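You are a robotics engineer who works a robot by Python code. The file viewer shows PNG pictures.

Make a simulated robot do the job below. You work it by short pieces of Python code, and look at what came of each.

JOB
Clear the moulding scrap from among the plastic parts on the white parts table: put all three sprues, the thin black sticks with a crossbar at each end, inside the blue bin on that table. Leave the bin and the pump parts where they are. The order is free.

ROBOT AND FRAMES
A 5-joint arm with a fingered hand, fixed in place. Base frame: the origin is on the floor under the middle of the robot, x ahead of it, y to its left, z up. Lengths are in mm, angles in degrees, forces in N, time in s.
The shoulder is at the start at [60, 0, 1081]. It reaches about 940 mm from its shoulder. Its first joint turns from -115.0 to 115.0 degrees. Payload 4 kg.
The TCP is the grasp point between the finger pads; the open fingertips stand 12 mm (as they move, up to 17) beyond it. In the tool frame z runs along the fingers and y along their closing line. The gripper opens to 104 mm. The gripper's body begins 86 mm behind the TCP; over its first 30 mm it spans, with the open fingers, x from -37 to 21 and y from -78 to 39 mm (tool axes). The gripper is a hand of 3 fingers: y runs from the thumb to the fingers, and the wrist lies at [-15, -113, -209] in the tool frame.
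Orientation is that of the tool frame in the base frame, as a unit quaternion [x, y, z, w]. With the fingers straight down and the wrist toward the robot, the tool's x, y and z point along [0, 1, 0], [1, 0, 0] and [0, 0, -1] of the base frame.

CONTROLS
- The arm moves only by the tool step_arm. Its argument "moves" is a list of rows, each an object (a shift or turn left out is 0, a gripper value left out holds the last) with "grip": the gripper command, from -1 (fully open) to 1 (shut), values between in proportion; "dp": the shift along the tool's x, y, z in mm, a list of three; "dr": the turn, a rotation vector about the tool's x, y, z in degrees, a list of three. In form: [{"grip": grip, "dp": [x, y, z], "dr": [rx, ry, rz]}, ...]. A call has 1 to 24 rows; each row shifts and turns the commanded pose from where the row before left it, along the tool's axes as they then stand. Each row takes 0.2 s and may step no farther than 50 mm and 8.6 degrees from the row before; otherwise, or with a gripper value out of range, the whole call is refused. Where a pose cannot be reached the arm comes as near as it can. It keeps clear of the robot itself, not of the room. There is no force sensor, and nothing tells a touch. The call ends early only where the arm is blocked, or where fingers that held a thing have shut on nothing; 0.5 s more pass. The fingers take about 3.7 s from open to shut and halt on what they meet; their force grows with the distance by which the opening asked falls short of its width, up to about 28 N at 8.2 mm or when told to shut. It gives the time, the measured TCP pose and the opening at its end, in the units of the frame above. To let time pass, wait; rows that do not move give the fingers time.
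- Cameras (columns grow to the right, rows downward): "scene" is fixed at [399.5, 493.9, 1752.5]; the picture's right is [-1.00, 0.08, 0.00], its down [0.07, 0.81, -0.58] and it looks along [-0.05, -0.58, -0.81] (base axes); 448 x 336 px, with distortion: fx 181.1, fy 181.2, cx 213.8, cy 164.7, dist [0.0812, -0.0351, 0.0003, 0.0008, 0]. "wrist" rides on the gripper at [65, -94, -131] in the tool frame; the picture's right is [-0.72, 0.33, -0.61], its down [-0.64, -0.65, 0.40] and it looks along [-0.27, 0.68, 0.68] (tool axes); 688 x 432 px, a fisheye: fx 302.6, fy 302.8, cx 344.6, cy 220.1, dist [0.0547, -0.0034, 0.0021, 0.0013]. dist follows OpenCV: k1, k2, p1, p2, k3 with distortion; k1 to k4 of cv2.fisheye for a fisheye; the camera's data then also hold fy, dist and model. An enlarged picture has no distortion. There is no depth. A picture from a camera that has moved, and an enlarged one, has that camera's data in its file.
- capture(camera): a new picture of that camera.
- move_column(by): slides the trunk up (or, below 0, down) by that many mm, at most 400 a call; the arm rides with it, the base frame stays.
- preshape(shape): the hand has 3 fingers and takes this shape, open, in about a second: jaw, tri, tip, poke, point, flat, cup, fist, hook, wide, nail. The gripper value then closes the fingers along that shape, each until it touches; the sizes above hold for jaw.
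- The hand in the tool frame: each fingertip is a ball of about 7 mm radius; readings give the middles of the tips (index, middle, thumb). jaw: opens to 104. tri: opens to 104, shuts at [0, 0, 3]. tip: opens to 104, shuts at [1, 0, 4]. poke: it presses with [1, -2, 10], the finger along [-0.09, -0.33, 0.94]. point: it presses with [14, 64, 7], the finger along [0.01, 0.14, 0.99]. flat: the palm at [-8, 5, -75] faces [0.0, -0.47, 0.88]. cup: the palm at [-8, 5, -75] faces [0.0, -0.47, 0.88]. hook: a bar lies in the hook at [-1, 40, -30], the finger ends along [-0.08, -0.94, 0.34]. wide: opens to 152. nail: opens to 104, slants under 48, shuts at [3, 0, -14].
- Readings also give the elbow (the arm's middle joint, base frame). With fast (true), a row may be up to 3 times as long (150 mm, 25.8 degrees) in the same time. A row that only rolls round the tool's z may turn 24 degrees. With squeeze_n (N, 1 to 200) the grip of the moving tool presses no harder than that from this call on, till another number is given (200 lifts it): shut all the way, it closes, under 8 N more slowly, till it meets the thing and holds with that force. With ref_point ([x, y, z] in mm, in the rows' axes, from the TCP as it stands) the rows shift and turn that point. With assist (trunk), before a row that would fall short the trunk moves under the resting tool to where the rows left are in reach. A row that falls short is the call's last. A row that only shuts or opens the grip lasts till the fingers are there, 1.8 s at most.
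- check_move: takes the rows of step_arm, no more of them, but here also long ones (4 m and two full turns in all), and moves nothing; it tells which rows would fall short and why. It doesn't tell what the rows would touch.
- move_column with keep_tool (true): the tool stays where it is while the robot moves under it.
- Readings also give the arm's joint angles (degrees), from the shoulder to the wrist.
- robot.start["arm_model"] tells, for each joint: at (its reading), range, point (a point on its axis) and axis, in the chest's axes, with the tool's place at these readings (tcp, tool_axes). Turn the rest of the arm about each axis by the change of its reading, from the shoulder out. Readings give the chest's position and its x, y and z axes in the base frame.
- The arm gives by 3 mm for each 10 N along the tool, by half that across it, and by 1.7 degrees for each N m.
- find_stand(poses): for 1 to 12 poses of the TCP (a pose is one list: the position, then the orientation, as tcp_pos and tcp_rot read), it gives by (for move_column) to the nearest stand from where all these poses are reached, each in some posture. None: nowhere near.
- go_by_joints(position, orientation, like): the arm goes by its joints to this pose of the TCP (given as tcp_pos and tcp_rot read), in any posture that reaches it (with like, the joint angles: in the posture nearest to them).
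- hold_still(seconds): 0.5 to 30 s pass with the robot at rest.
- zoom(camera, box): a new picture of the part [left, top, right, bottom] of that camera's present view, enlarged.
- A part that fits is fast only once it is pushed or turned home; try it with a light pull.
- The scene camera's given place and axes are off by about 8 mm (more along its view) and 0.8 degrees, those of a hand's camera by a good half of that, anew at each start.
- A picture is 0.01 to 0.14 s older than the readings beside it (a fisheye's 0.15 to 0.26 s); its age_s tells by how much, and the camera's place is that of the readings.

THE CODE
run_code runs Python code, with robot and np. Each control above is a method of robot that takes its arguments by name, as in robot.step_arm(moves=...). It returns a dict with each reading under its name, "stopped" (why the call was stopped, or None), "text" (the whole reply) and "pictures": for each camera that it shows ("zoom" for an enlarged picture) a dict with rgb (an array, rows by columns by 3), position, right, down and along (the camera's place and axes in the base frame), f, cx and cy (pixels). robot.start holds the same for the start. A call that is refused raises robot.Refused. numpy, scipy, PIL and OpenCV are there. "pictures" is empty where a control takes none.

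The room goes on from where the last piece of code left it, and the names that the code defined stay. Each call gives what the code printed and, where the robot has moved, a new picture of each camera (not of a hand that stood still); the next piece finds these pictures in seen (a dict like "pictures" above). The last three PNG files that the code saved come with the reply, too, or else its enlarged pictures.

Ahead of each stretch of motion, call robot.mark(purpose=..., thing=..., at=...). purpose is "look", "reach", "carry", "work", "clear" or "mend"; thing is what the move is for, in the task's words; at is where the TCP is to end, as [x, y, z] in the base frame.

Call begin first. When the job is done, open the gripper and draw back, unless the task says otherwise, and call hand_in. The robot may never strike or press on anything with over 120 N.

Request:
begin()

```text
The code runs in /workdir/runs/start0.
clock: 0.0
tcp_pos: [581.3, -343.6, 1340.2]
tcp_rot: [0.885, 0.466, 0.0, 0.001]
grip_width: 103.6
shape: jaw
fingertips: [[5.6, 57.6, 1.9], [-11.2, 59.8, 3.7], [-0.3, -58.8, 1.9]]
joint angles: [34.8, 33.7, 0.0, 27.0, 0.0, 82.4, -0.3]
elbow: [240.3, -126.8, 1343.8]
trunk travel left (down, up): [-594.0, 396.0]
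chest position: [0.7, -0.6, 1081.2]
chest axes: [[1.0, 0.0, 0.0], [0.0, 1.0, 0.0], [0.0, 0.0, 1.0]]
at 0 s; pictures: scene, wrist
```

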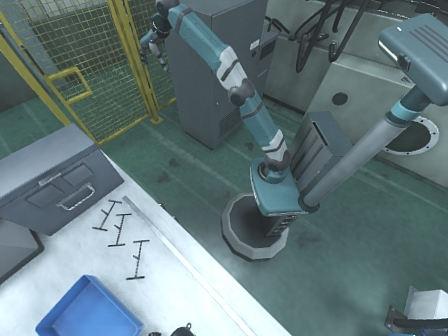

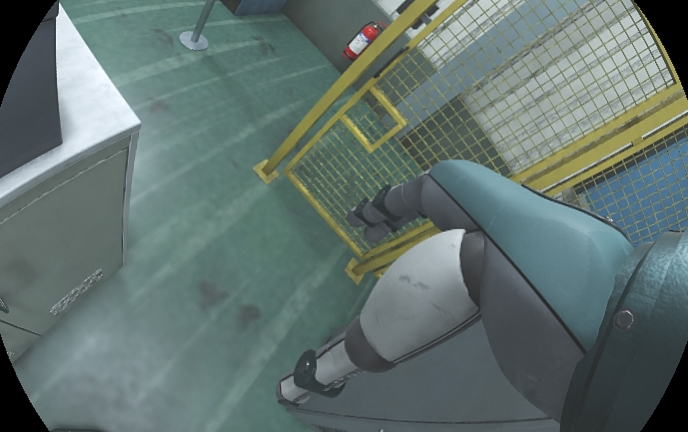

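```python
import json
s=robot.start
print(s.keys())
print(s['text'])
print(s['arm_model'])
for k,v in s['pictures'].items():
    print(k,{a:b for a,b in v.items() if a!='rgb'})
from PIL import Image
z=robot.zoom(camera='scene',box=[70,180,190,300])
print(z['text'])
print({a:b for a,b in z['pictures']['zoom'].items() if a!='rgb'}, z['pictures']['zoom']['rgb'].shape)
z1=z['pictures']['zoom']
z=robot.zoom(camera='scene',box=[0,112,299,336]); z2=z['pictures']['zoom']
```

```text
dict_keys(['stopped', 'text', 'clock', 'tcp_pos', 'tcp_rot', 'grip_width', 'shape', 'fingertips', 'joint angles', 'elbow', 'trunk travel left (down, up)', 'chest position', 'chest axes', 'pictures', 'arm_model'])
clock: 0.0
tcp_pos: [581.3, -343.6, 1340.2]
tcp_rot: [0.885, 0.466, 0.0, 0.001]
grip_width: 103.6
shape: jaw
fingertips: [[5.6, 57.6, 1.9], [-11.2, 59.8, 3.7], [-0.3, -58.8, 1.9]]
joint angles: [34.8, 33.7, 0.0, 27.0, 0.0, 82.4, -0.3]
elbow: [240.3, -126.8, 1343.8]
trunk travel left (down, up): [-594.0, 396.0]
chest position: [0.7, -0.6, 1081.2]
chest axes: [[1.0, 0.0, 0.0], [0.0, 1.0, 0.0], [0.0, 0.0, 1.0]]
{'at': [34.76, 33.65, 0.0, 26.98, 0.0, 82.36, -0.32], 'range': [[-112.0, 112.0], [-18.0, 155.0], [0.0, 0.0], [2.0, 147.0], [0.0, 0.0], [-115.0, 115.0], [-172.0, 172.0]], 'point': [[60.0, 0.0, -99.9], [60.0, 0.0, 0.1], [106.3, -32.2, 84.8], [240.0, -124.9, 261.9], [306.2, -170.9, 350.1], [478.8, -290.7, 468.4], [513.4, -314.7, 412.5]], 'axis': [[0.0, 0.0, -1.0], [0.5702, 0.8215, 0.0], [0.0, 0.0, 0.0], [0.5702, 0.8215, 0.0], [0.0, 0.0, 0.0], [0.5702, 0.8215, 0.0], [0.4945, -0.3432, -0.7985]], 'slides': [False, False, False, False, False, False, False], 'tcp': [580.5, -343.2, 259.1], 'tool_axes': [[0.5666, 0.824, -0.0033], [0.824, -0.5666, 0.0001], [-0.0018, -0.0028, -1.0]]}
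scene {'position': array([ 399.5,  493.9, 1752.5]), 'right': array([-0.9967,  0.0817,  0.    ]), 'down': array([ 0.0664,  0.81  , -0.5827]), 'along': array([-0.0476, -0.5808, -0.8127]), 'f': 181.1, 'cx': 213.8, 'cy': 164.7, 'fy': 181.2, 'dist': array([ 0.0812, -0.0351,  0.0003,  0.0008,  0.    ]), 'model': 'radial', 'age_s': 0.074}
wrist {'position': array([ 540.9, -236.2, 1472.5]), 'right': array([-0.1361, -0.776 ,  0.6159]), 'down': array([-0.9016, -0.1606, -0.4016]), 'along': array([ 0.4105, -0.61  , -0.6778]), 'f': 302.6, 'cx': 344.6, 'cy': 220.1, 'fy': 302.8, 'dist': array([ 0.0547, -0.0034,  0.0021,  0.0013]), 'model': 'fisheye', 'age_s': 0.179}
2.87 times; it has an f, cx and cy of its own
{'position': array([ 399.5,  493.9, 1752.5]), 'right': array([-0.9967,  0.0817,  0.    ]), 'down': array([ 0.0664,  0.81  , -0.5827]), 'along': array([-0.0476, -0.5808, -0.8127]), 'f': 519.0, 'cx': 456.2, 'cy': -42.3, 'age_s': 0.074} (333, 448, 3)
at 0 s; pictures: 002_zoom.png, 003_zoom.png
```

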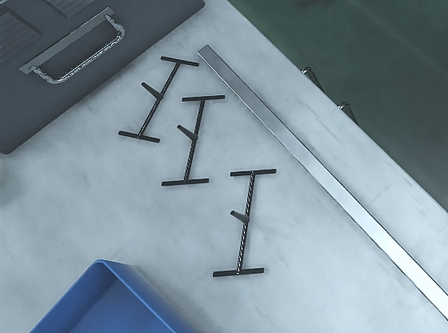

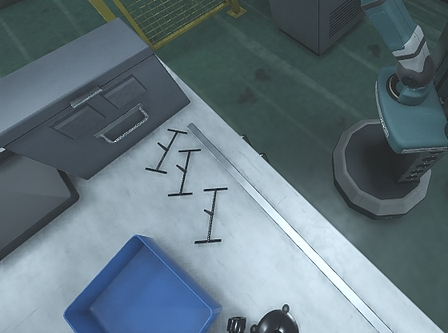

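```python
import cv2
def big(p,name,s=2):
    im=Image.fromarray(p['rgb']); im=im.resize((im.width*s,im.height*s),Image.LANCZOS); im.save(name)
za=robot.zoom(camera='scene',box=[80,190,150,250])['pictures']['zoom']
zb=robot.zoom(camera='scene',box=[102,230,177,286])['pictures']['zoom']
zc=robot.zoom(camera='scene',box=[20,236,220,336])['pictures']['zoom']
for n,p in (('za',za),('zb',zb),('zc',zc)):
    big(p,n+'.png'); print(n,p['rgb'].shape,p['f'],p['cx'],p['cy'])
```

```text
za (333, 448, 3) 1022.8 766.5 -138.3
zb (333, 448, 3) 1110.5 666.7 -388.7
zc (333, 448, 3) 414.6 434.0 -103.0
at 0 s; pictures: za.png, zb.png, zc.png
```

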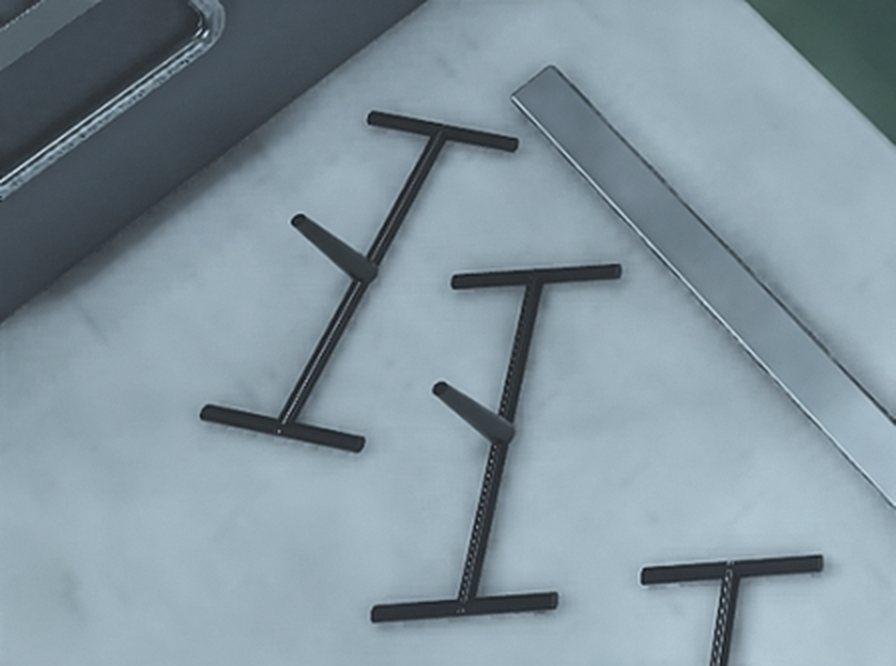

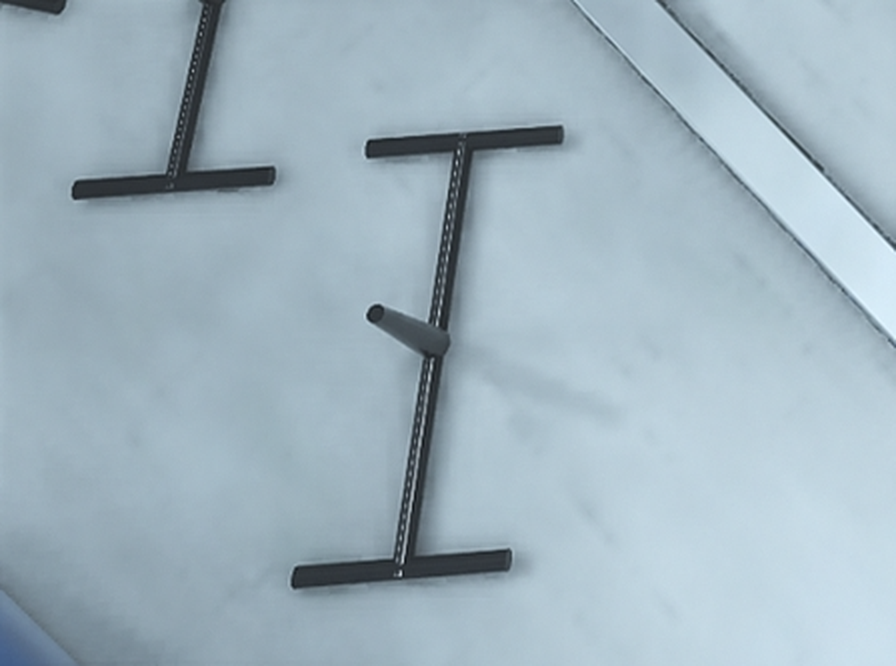

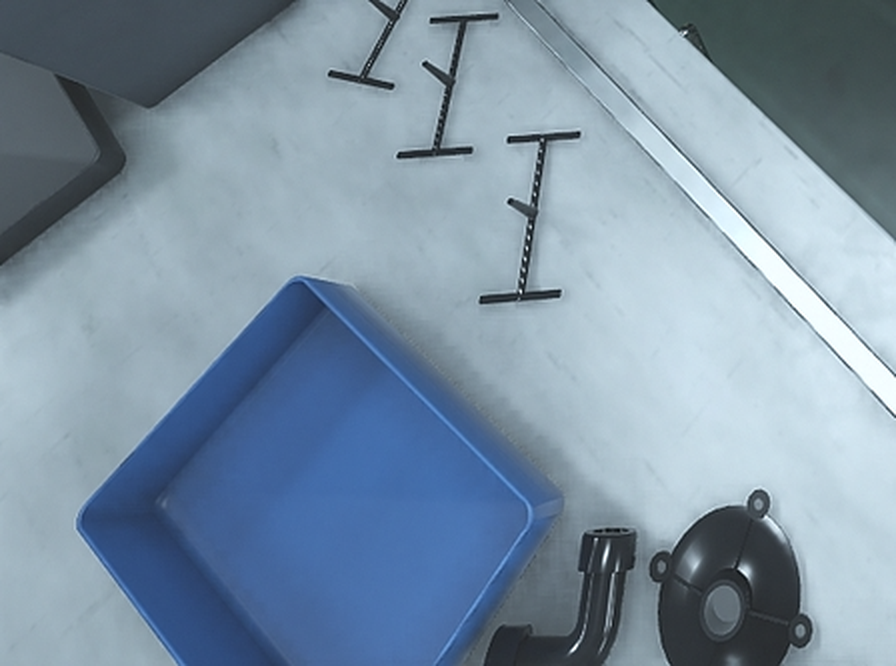

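```python
from scipy.spatial.transform import Rotation as Rot
np.set_printoptions(precision=3,suppress=True)
def ray(p,u,v):
    f=p['f']; fy=p.get('fy',f)
    K=np.array([[f,0,p['cx']],[0,fy,p['cy']],[0,0,1.]])
    pt=np.array([[[u,v]]],float)
    m=p.get('model')
    if m=='fisheye': x,y=cv2.fisheye.undistortPoints(pt,K,np.array(p['dist'],float))[0,0]
    elif m=='radial': x,y=cv2.undistortPointsIter(pt,K,np.array(p['dist'],float),None,None,(3,100,1e-9))[0,0]
    else: x,y=(u-p['cx'])/f,(v-p['cy'])/fy
    d=x*np.array(p['right'])+y*np.array(p['down'])+np.array(p['along'])
    return np.array(p['position'],float),d/np.linalg.norm(d)
def onz(p,u,v,z):
    o,d=ray(p,u,v); return o+d*(z-o[2])/d[2]
def proj(p,X):
    X=np.atleast_2d(np.array(X,float))-p['position']
    c=np.stack([X@p['right'],X@p['down'],X@p['along']],1)
    f=p['f']; fy=p.get('fy',f)
    K=np.array([[f,0,p['cx']],[0,fy,p['cy']],[0,0,1.]])
    m=p.get('model')
    if m=='fisheye': return cv2.fisheye.projectPoints(c[None],np.zeros(3),np.zeros(3),K,np.array(p['dist'],float))[0][0]
    if m=='radial': return cv2.projectPoints(c,np.zeros(3),np.zeros(3),K,np.array(p['dist'],float))[0][:,0]
    return np.stack([f*c[:,0]/c[:,2]+p['cx'],fy*c[:,1]/c[:,2]+p['cy']],1)
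def tri(rays):
    A=np.zeros((3,3));b=np.zeros(3)
    for o,d in rays:
        M=np.eye(3)-np.outer(d,d);A+=M;b+=M@o
    X=np.linalg.solve(A,b)
    return X,[round(float(np.linalg.norm(np.cross(X-o,d))),1) for o,d in rays]
w0=robot.start['pictures']['wrist']; s0=robot.start['pictures']['scene']
big(w0,'w0.png')
zd=robot.zoom(camera='scene',box=[0,100,180,235])['pictures']['zoom']; big(zd,'zd.png')
big(s0,'s0.png',3)
```

```text
at 0 s; pictures: w0.png, zd.png, s0.png
```

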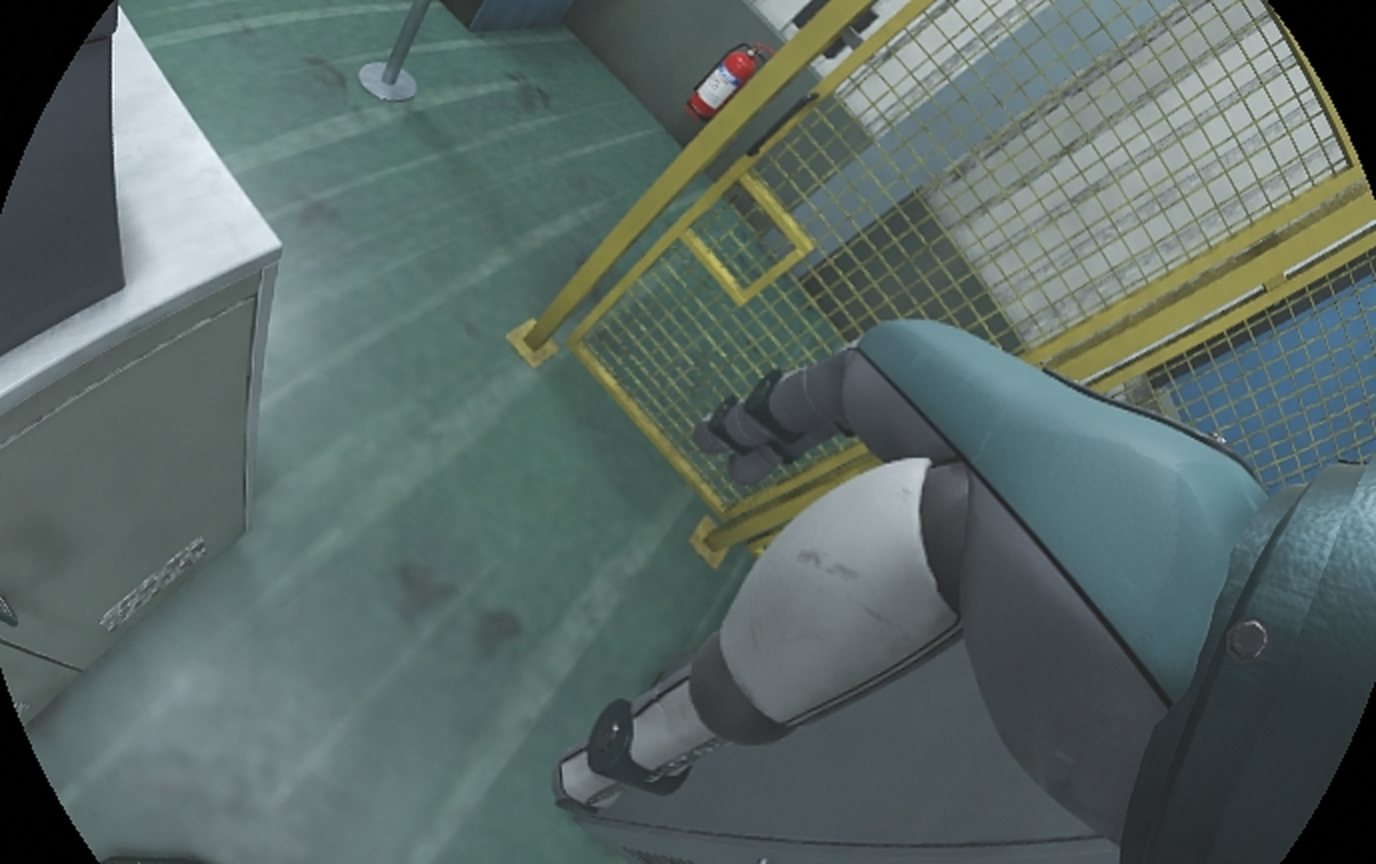

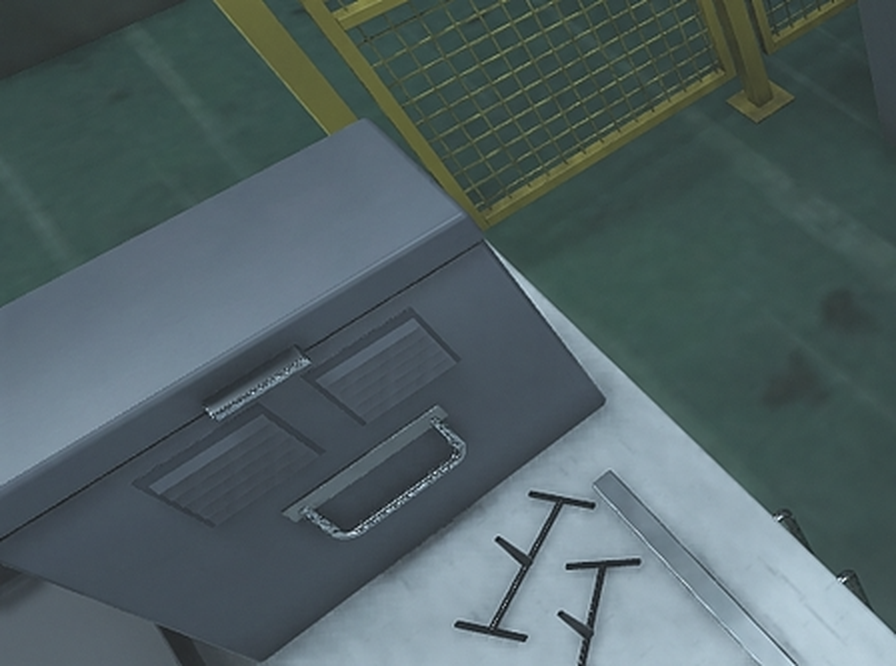

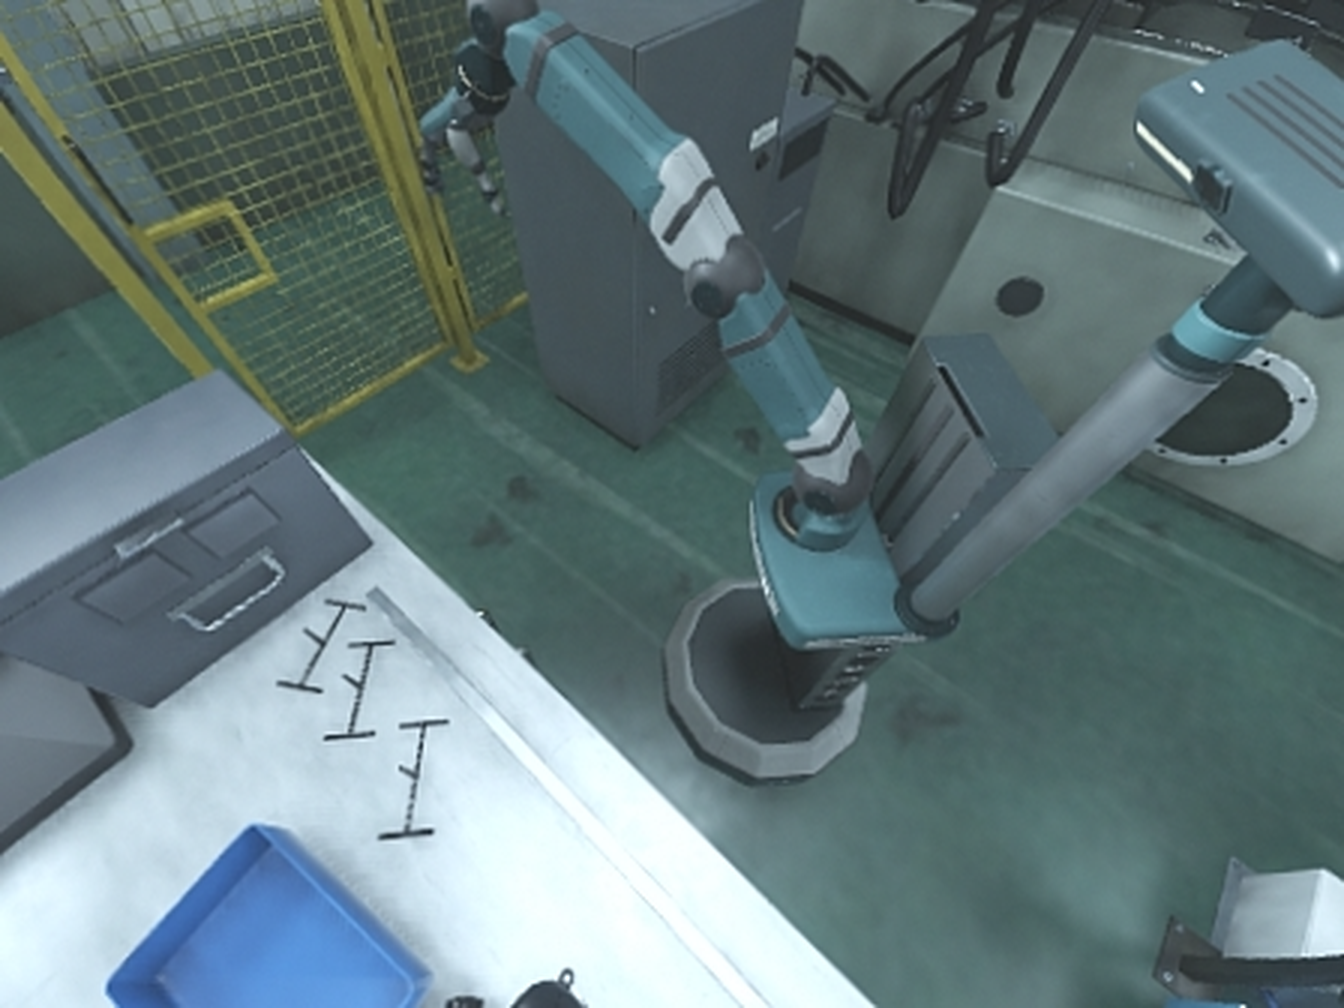

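```python
def B(u,v,s=2): return ((u+0.5)/s-0.5,(v+0.5)/s-0.5)
for z in (750,800,850,900,950,1000):
    a=onz(s0,*B(300,447,3),z); b=onz(s0,*B(868,1005,3),z)
    c=onz(w0,*B(281,246),z); d=onz(w0,*B(0,398),z)
    t=(b-a)/np.linalg.norm(b-a); n=np.array([-t[1],t[0],0])
    print(z,a,b,c,d,(c-a)@n,(d-a)@n)
print('foot',onz(w0,*B(247,530),0), onz(w0,*B(85,670),0))
print('post', onz(w0,*B(716,566),0), onz(zd,*B(756,122),0), 'stain',onz(w0,*B(497,628),0), onz(zd,*B(843,310),0))
```

```text
750 [1135.583 -428.028  750.   ] [112.002 626.972 750.   ] [1154.012 -182.991  750.   ] [853.476 105.426 750.   ] -183.85534224789157 -168.99299892836135
800 [1098.87  -382.046  800.   ] [126.341 620.335 800.   ] [1111.582 -186.673  800.   ] [831.844  81.784 800.   ] -145.16902082925668 -131.33521337959027
850 [1062.158 -336.065  850.   ] [140.68  613.698 850.   ] [1069.152 -190.356  850.   ] [810.213  58.142 850.   ] -106.48269941062196 -93.67742783081893
900 [1025.446 -290.083  900.   ] [155.019 607.061 900.   ] [1026.722 -194.038  900.   ] [788.581  34.5   900.   ] -67.79637799198706 -56.019642282047776
950 [ 988.733 -244.102  950.   ] [169.358 600.424 950.   ] [ 984.292 -197.72   950.   ] [766.95   10.858 950.   ] -29.11005657335221 -18.361856733276728
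1000 [ 952.021 -198.121 1000.   ] [ 183.697  593.787 1000.   ] [ 941.862 -201.402 1000.   ] [ 745.318  -12.784 1000.   ] 9.57626484528261 19.29592881549442
foot [ 966.185 -194.075    0.   ] [624.179 133.89    0.   ]
post [  972.948 -1594.397     0.   ] [ 1052.209 -1510.806     0.   ] stain [ 774.285 -816.869    0.   ] [ 775.751 -826.571    0.   ]
at 0 s; pictures: none, as the robot has not moved
```

```python
spx={'A':(za,dict(e1a=(369,118),e1b=(517,145),j1=(442,131),j2=(283,428),e2a=(202,412),e2b=(364,444),base=(366,271),top=(298,220))),
'B':(za,dict(e1a=(452,283),e1b=(621,270),j1=(536,277),j2=(465,607),e2a=(372,614),e2b=(558,600),base=(503,433),top=(439,388))),
'C':(zb,dict(e1a=(366,150),e1b=(563,134),j1=(464,142),j2=(403,568),e2a=(292,578),e2b=(511,559),base=(435,345),top=(374,313)))}
def height(p,top,basexy):
    o,d=ray(p,*top); t=((basexy[:2]-o[:2])@d[:2])/(d[:2]@d[:2]); return o+t*d
Z=970
for k,(p,D) in spx.items():
    P={n:onz(p,*B(*q),Z+3) for n,q in D.items()}
    ax=P['j2']-P['j1']
    print(k,'base',P['base'],'mid',(P['j1']+P['j2'])/2,'L',np.linalg.norm(ax),'ang',np.degrees(np.arctan2(ax[1],ax[0])),'bars',np.linalg.norm(P['e1a']-P['e1b']),np.linalg.norm(P['e2a']-P['e2b']),'top',height(p,B(*D['top']),P['base']))
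tb1=onz(zd,*B(606,402),Z);tb2=onz(zd,*B(262,661),Z)
print('toolbox',tb1,tb2,height(zd,B(464,212),tb1))
print('bin bottom',onz(zc,*B(564,500),Z),onz(zc,*B(352,285),Z),onz(zc,*B(160,500),Z))
for h in (80,100,120):
    print(h,[onz(zc,*B(*q),Z+h) for q in ((299,275),(534,512),(76,522))])
print('strip',onz(za,*B(512,97),Z),onz(za,*B(553,66),Z),onz(zc,*B(895,415),Z))
```

```text
A base [833.306 163.287 973.   ] mid [833.114 164.13  973.   ] L 122.34894053283367 ang 74.76407001330527 bars 65.52333191434282 66.23227787120983 top [ 833.701  163.807 1026.395]
B base [766.337 231.805 973.   ] mid [766.551 232.299 973.   ] L 122.13378668845517 ang 89.62539900926213 bars 65.10484363936224 65.33760411747143 top [ 766.631  232.218 1027.365]
C base [673.641 349.759 973.   ] mid [673.661 349.548 973.   ] L 122.10073335053765 ang 89.73596520804674 bars 64.65959111310099 64.92590542303226 top [ 673.634  349.746 1028.084]
toolbox [798.227  -0.184 970.   ] [1035.529  231.937  970.   ] [ 796.106   -1.88  1247.468]
bin bottom [623.702 540.763 970.   ] [813.614 390.764 970.   ] [914.109 516.958 970.   ]
80 [array([ 811.963,  391.588, 1050.   ]), array([ 619.24 ,  540.379, 1050.   ]), array([ 910.612,  521.37 , 1050.   ])]
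100 [array([ 800.22 ,  394.501, 1070.   ]), array([ 612.984,  539.055, 1070.   ]), array([ 896.061,  520.588, 1070.   ])]
120 [array([ 788.477,  397.414, 1090.   ]), array([ 606.728,  537.732, 1090.   ]), array([ 881.51 ,  519.806, 1090.   ])]
strip [793.081  90.413 970.   ] [778.859  77.353 970.   ] [380.848 511.41  970.   ]
at 0 s; pictures: none, as the robot has not moved
```

```python
S=np.array([60.7,-0.6])
def pose(p,tilt=0):
    p=np.array(p,float); d=p[:2]-S
    phi=np.arctan2(d[1],d[0])-np.arcsin(14.8/np.linalg.norm(d))
    er=np.array([np.cos(phi),np.sin(phi),0]); et=np.array([-np.sin(phi),np.cos(phi),0]); up=np.array([0,0,1.])
    t=np.radians(tilt)
    R=np.stack([et,er*np.cos(t)+up*np.sin(t),er*np.sin(t)-up*np.cos(t)],1)
    return p,R
def plist(p,tilt=0):
    p,R=pose(p,tilt); return [float(x) for x in list(p)+list(Rot.from_matrix(R).as_quat())]
print(plist([581.3,-343.6,1340.2]))
def pol(r,az,z): return np.array([S[0]+r*np.cos(np.radians(az)),S[1]+r*np.sin(np.radians(az)),z])
for t in (15,18,20,22,25,30):
    r=robot.find_stand(poses=[plist([833,163,1005]),plist([833,163,1080]),plist([674,350,1005]),plist(pol(868,37,1035),t),plist(pol(868,37,1130),t)])
    print(t,r['text'])
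```

```text
[581.3, -343.6, 1340.2, 0.8859584077936264, 0.46376470290415833, 0.0, 0.0]
15 by: None
18 by: None
20 by: None
22 by: None
25 by: None
30 by: None
at 0 s; pictures: scene, wrist
```

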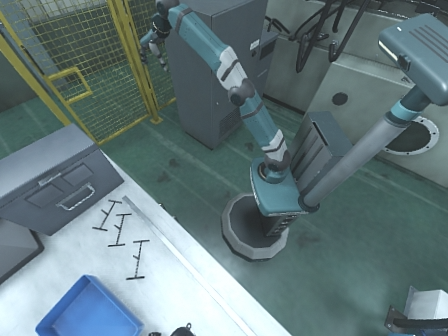

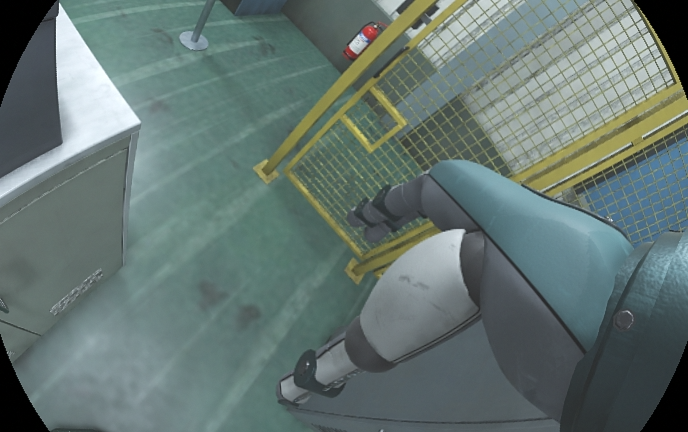

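```python
def fs(*ps):
    return robot.find_stand(poses=list(ps))['text']
print('start',fs(plist([581.3,-343.6,1340.2])))
for n,p in (('A',[833,163,1005]),('B',[766,232,1005]),('C',[674,350,1005])):
    print(n,[(t,fs(plist(p,t))) for t in (0,5,10,20)])
for z in (1035,1130):
    print('bin',z,[(t,fs(plist(pol(868,37,z),t))) for t in (15,20,25,30,35,40)])
```

```text
start by: 300.0
A [(0, 'by: None'), (5, 'by: 100.0'), (10, 'by: 100.0'), (20, 'by: 0.0')]
B [(0, 'by: 100.0'), (5, 'by: 100.0'), (10, 'by: 100.0'), (20, 'by: 0.0')]
C [(0, 'by: 100.0'), (5, 'by: 100.0'), (10, 'by: 100.0'), (20, 'by: 0.0')]
bin 1035 [(15, 'by: None'), (20, 'by: None'), (25, 'by: None'), (30, 'by: None'), (35, 'by: 0.0'), (40, 'by: 0.0')]
bin 1130 [(15, 'by: None'), (20, 'by: None'), (25, 'by: None'), (30, 'by: None'), (35, 'by: 100.0'), (40, 'by: 100.0')]
at 0 s; pictures: scene, wrist
```

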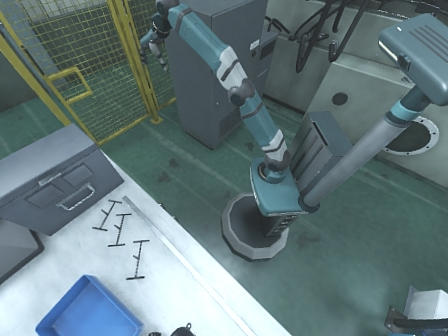

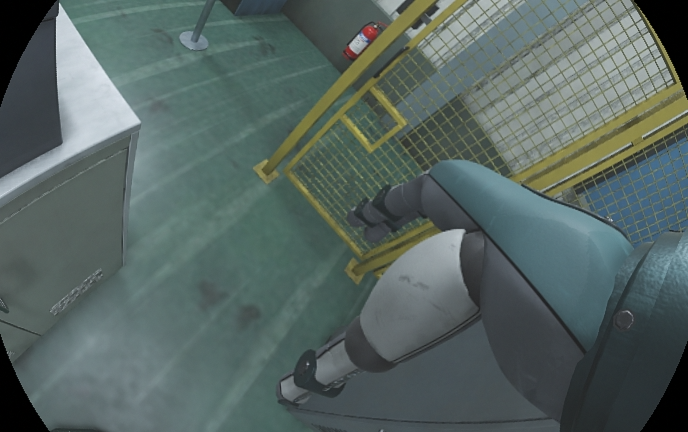

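```python
def cur_from(r): return np.array(r['tcp_pos'],float),Rot.from_quat(r['tcp_rot']).as_matrix()
p0,R0=cur_from(robot.start)
camT={k:R0.T@np.array(w0[k]) for k in ('right','down','along')}; camT['position']=R0.T@(w0['position']-p0)
print(camT)
def wcam(p,R):
    c=dict(w0); 
    for k in ('right','down','along'): c[k]=R@camT[k]
    c['position']=p+R@camT['position']; return c
pts={'A':[833,163,973],'B':[766,232,973],'C':[674,350,973],'bin':[765,531,973],'bin1':[812,392,1050],'bin2':[619,540,1050]}
for q in (pol(650,5,1240),pol(670,15,1190),pol(690,24,1140),pol(706,29.7,1100),pol(706,29.7,1060)):
    c=wcam(*pose(q)); print(q,{k:proj(c,v)[0].round().tolist() for k,v in pts.items()})
def rows_for(poses,start,grips=None):
    p,R=start; rows=[]
    for i,(q,Q) in enumerate(poses):
        row={'dp':[float(x) for x in R.T@(q-p)],'dr':[float(x) for x in Rot.from_matrix(R.T@Q).as_rotvec(degrees=True)]}
        if grips is not None and grips[i] is not None: row['grip']=float(grips[i])
        rows.append(row); p,R=q,Q
    return rows
def topol(p):
    d=np.array(p[:2])-S; return np.array([np.linalg.norm(d),np.degrees(np.arctan2(d[1],d[0])),p[2]])
from scipy.interpolate import PchipInterpolator
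def path(wps,step=35,n=None):
    # wps: rows of (r,az,z,tilt); smooth path with eased ends
    W=np.array(wps,float); X=np.array([pol(*w[:3]) for w in W])
    seg=np.sqrt(np.sum(np.diff(X,axis=0)**2,1)+(np.diff(W[:,3])*4)**2); s=np.r_[0,np.cumsum(seg)]
    f=PchipInterpolator(s,W) if len(W)>2 else (lambda x: W[0]+np.outer(x/s[-1],W[1]-W[0]))
    if n is None: n=int(np.ceil(s[-1]/step))+1
    v=np.ones(n)
    if n>=3: v[0]=v[-1]=0.45
    if n>=6: v[1]=v[-2]=0.85
    u=np.cumsum(v)/v.sum()*s[-1]
    return [pose(pol(*w[:3]),w[3]) for w in f(u)]
ps=path([[*topol(p0),0],[670,15,1190,0],[706,29.7,1100,0]],40)
print(len(ps)); print(robot.check_move(moves=rows_for(ps,(p0,R0)))['text'])
```

```text
{'right': array([-0.717,  0.328, -0.615]), 'down': array([-0.642, -0.653,  0.401]), 'along': array([-0.27 ,  0.682,  0.679]), 'position': array([  65.568,  -93.848, -132.527])}
[ 708.227   56.051 1240.   ] {'A': [210.0, 214.0], 'B': [144.0, 209.0], 'C': [36.0, 189.0], 'bin': [31.0, 76.0], 'bin1': [103.0, 80.0], 'bin2': [-77.0, 77.0]}
[ 707.87   172.809 1190.   ] {'A': [294.0, 270.0], 'B': [227.0, 258.0], 'C': [107.0, 219.0], 'bin': [108.0, 87.0], 'bin1': [197.0, 110.0], 'bin2': [-7.0, 71.0]}
[ 691.046  280.048 1140.   ] {'A': [374.0, 332.0], 'B': [313.0, 319.0], 'C': [189.0, 269.0], 'bin': [190.0, 112.0], 'bin1': [300.0, 158.0], 'bin2': [70.0, 78.0]}
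[ 673.954  349.194 1100.   ] {'A': [426.0, 377.0], 'B': [373.0, 366.0], 'C': [253.0, 314.0], 'bin': [251.0, 136.0], 'bin1': [376.0, 200.0], 'bin2': [132.0, 89.0]}
[ 673.954  349.194 1060.   ] {'A': [452.0, 375.0], 'B': [400.0, 364.0], 'C': [272.0, 306.0], 'bin': [266.0, 115.0], 'bin1': [405.0, 182.0], 'bin2': [141.0, 47.0]}
20
every row is in reach
fingertips at the last pose, as now bent (base frame): [[721.0, 382.0, 1096.0], [730.0, 368.0, 1095.0], [621.0, 321.0, 1097.0]]
at 0 s; pictures: scene, wrist
```

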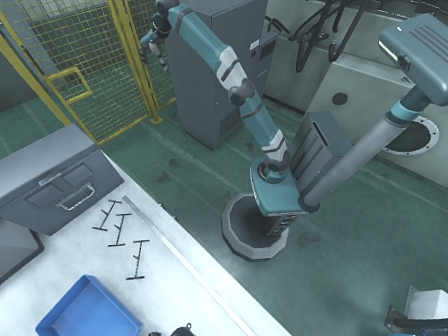

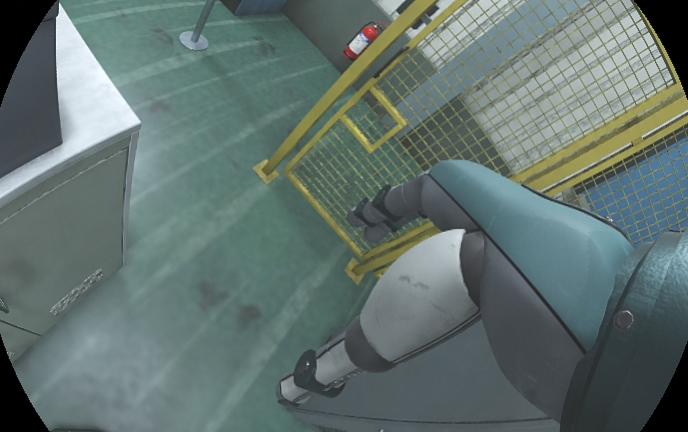

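```python
robot.mark(purpose='reach',thing='sprue nearest the bin',at=[674,350,1005])
r=robot.move_column(by=150,keep_tool=True); print(r['text'])
cur=cur_from(r)
ps=path([[*topol(cur[0]),0],[622,-3,1305,0],[665,15,1195,0]],40)
gr=list(np.linspace(-1,0,len(ps)+1)[1:])
rows=rows_for(ps,cur,gr)
print(max(np.linalg.norm(x['dp']) for x in rows),len(rows))
r=robot.step_arm(moves=rows); print(r['text']); print(ps[-1][0],Rot.from_matrix(ps[-1][1]).as_quat())
cur=cur_from(r)
```

```text
clock: 2.8
tcp_pos: [580.6, -344.3, 1339.0]
tcp_rot: [0.885, 0.466, 0.0, 0.001]
grip_width: 103.9
shape: jaw
fingertips: [[5.6, 57.6, 1.9], [-11.2, 59.8, 3.7], [-0.3, -58.8, 1.9]]
joint angles: [34.8, 20.4, 0.0, 73.6, 0.0, 49.0, -0.3]
elbow: [187.1, -86.9, 1539.1]
trunk travel left (down, up): [-744.0, 246.0]
chest position: [0.5, 0.7, 1231.1]
chest axes: [[1.0, 0.0, 0.0], [0.0, 1.0, 0.0], [0.0, 0.0, 1.0]]
40.974717643403146 16
clock: 6.4
tcp_pos: [703.0, 173.1, 1196.0]
tcp_rot: [0.618, 0.786, -0.001, -0.003]
grip_width: 51.5
shape: jaw
fingertips: [[5.5, 33.0, 3.8], [-10.6, 33.9, 4.3], [-0.2, -33.2, 3.1]]
joint angles: [-13.8, 31.6, 0.0, 79.9, 0.0, 31.8, 0.3]
elbow: [265.8, 47.1, 1502.7]
joints allow a turn about the tool's z of: [0.0, 0.0]
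trunk travel left (down, up): [-744.0, 246.0]
chest position: [0.5, 0.8, 1230.9]
chest axes: [[1.0, 0.0, 0.0], [0.0, 1.0, -0.0001], [0.0, 0.0001, 1.0]]
[ 703.041  171.515 1195.   ] [0.618 0.787 0.    0.   ]
at 6 s; pictures: scene, wrist
```

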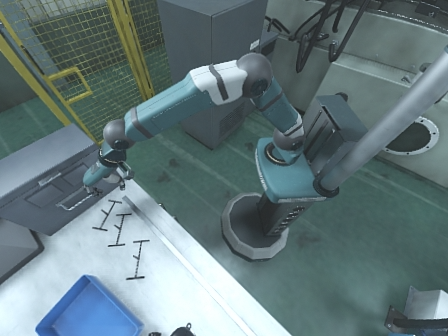

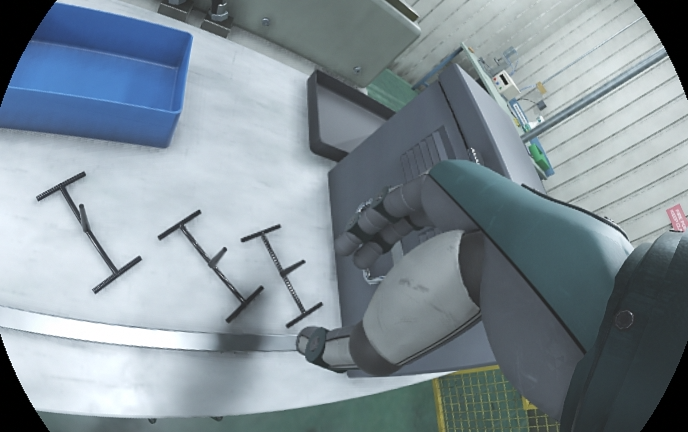

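```python
w1=seen['wrist']; s1=seen['scene']; cur1=cur; r1=r
def crop(p,box,name,s=5):
    im=Image.fromarray(p['rgb']).crop(box); im=im.resize((im.width*s,im.height*s),Image.BICUBIC); im.save(name)
    return lambda u,v:(box[0]+(u+0.5)/s-0.5,box[1]+(v+0.5)/s-0.5)
c1=crop(w1,(20,160,340,340),'c1.png',4)
c2=crop(w1,(0,0,240,170),'c2.png',4)
ze=robot.zoom(camera='scene',box=[70,150,145,206])['pictures']['zoom']; big(ze,'ze.png')
tips=np.array(r['fingertips'])@cur[1].T+cur[0]
print((proj(ze,tips)+.5)*2, proj(w1,tips))
```

```text
[[431.474 527.322]
 [429.435 480.9  ]
 [670.962 443.665]] [[348.499 235.854]
 [365.787 250.368]
 [316.524 329.579]]
at 6 s; pictures: c1.png, c2.png, ze.png
```

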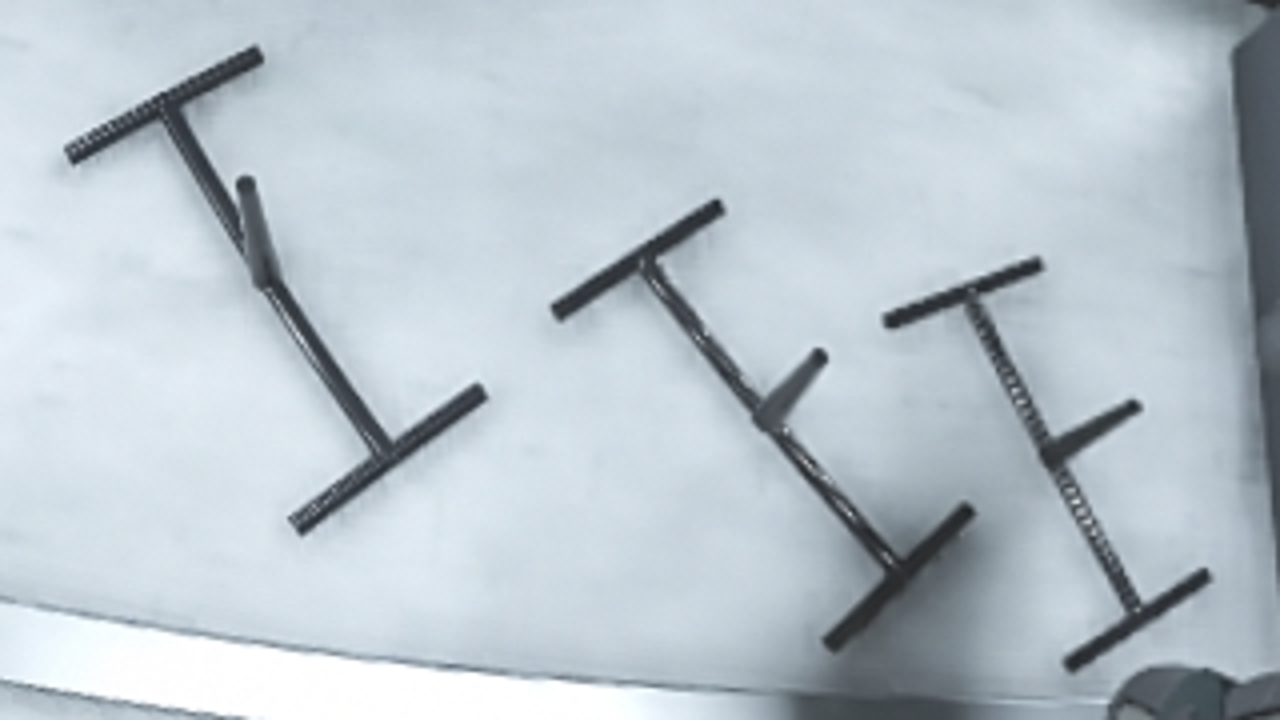

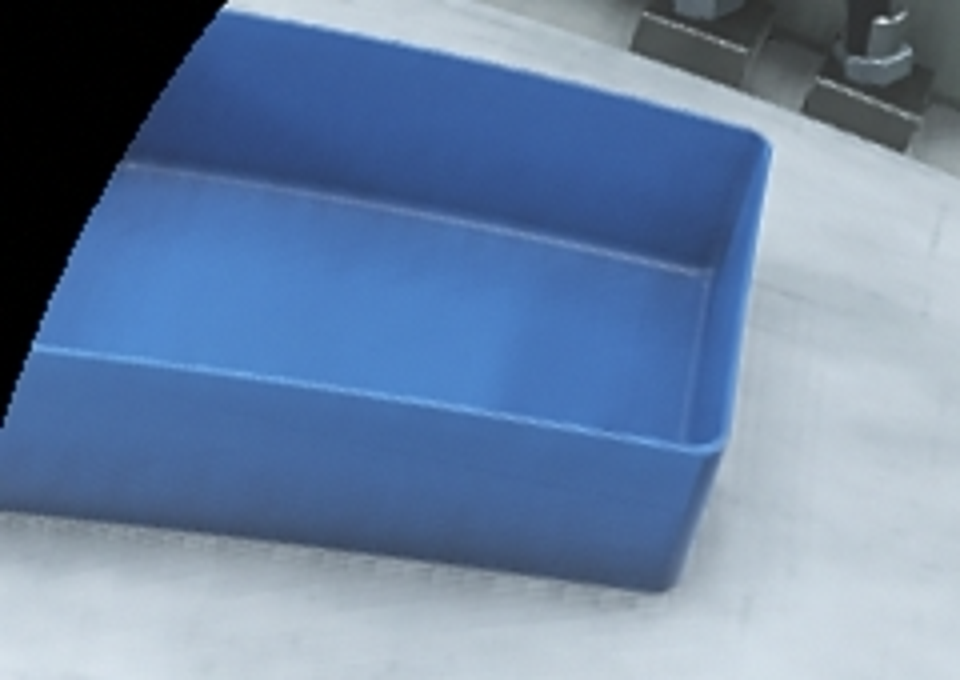

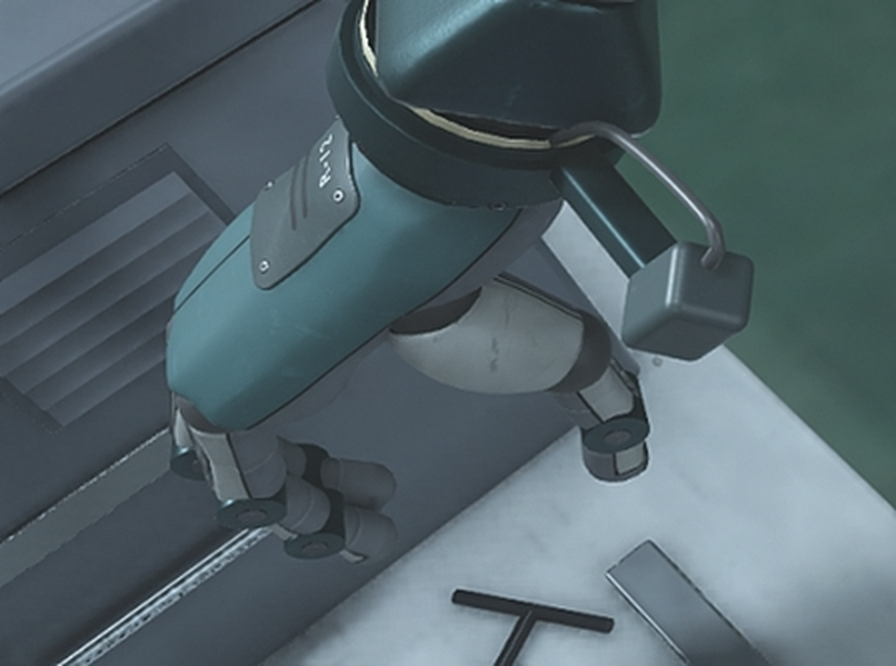

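```python
zf=robot.zoom(camera='wrist',box=[250,215,450,375])['pictures']['zoom']; print(zf['rgb'].shape,zf['f'])
def mark(p,X,name,s=2,rad=7):
    im=np.array(Image.fromarray(p['rgb']).resize((p['rgb'].shape[1]*s,p['rgb'].shape[0]*s),Image.LANCZOS))
    for x in np.atleast_2d(X):
        d=x-p['position']; d/=np.linalg.norm(d); a=np.cross(d,[0.1,0.2,1]); a/=np.linalg.norm(a); b=np.cross(d,a)
        c=np.array([x+rad*(np.cos(t)*a+np.sin(t)*b) for t in np.linspace(0,6.283,30)])
        cv2.polylines(im,[(((proj(p,c)+.5)*s-.5)).round().astype(np.int32)],True,(255,0,0),1)
    Image.fromarray(im).save(name)
mark(zf,tips,'zf.png'); print((proj(zf,tips)+.5)*2)
mark(ze,np.vstack([tips,w1['position']]),'ze.png')
zg=robot.zoom(camera='wrist',box=[140,195,340,340])['pictures']['zoom']; big(zg,'zg.png')
```

```text
(688, 688, 3) 931.6
[[673.225 267.618]
 [780.199 357.626]
 [469.297 871.647]]
at 6 s; pictures: zf.png, ze.png, zg.png
```

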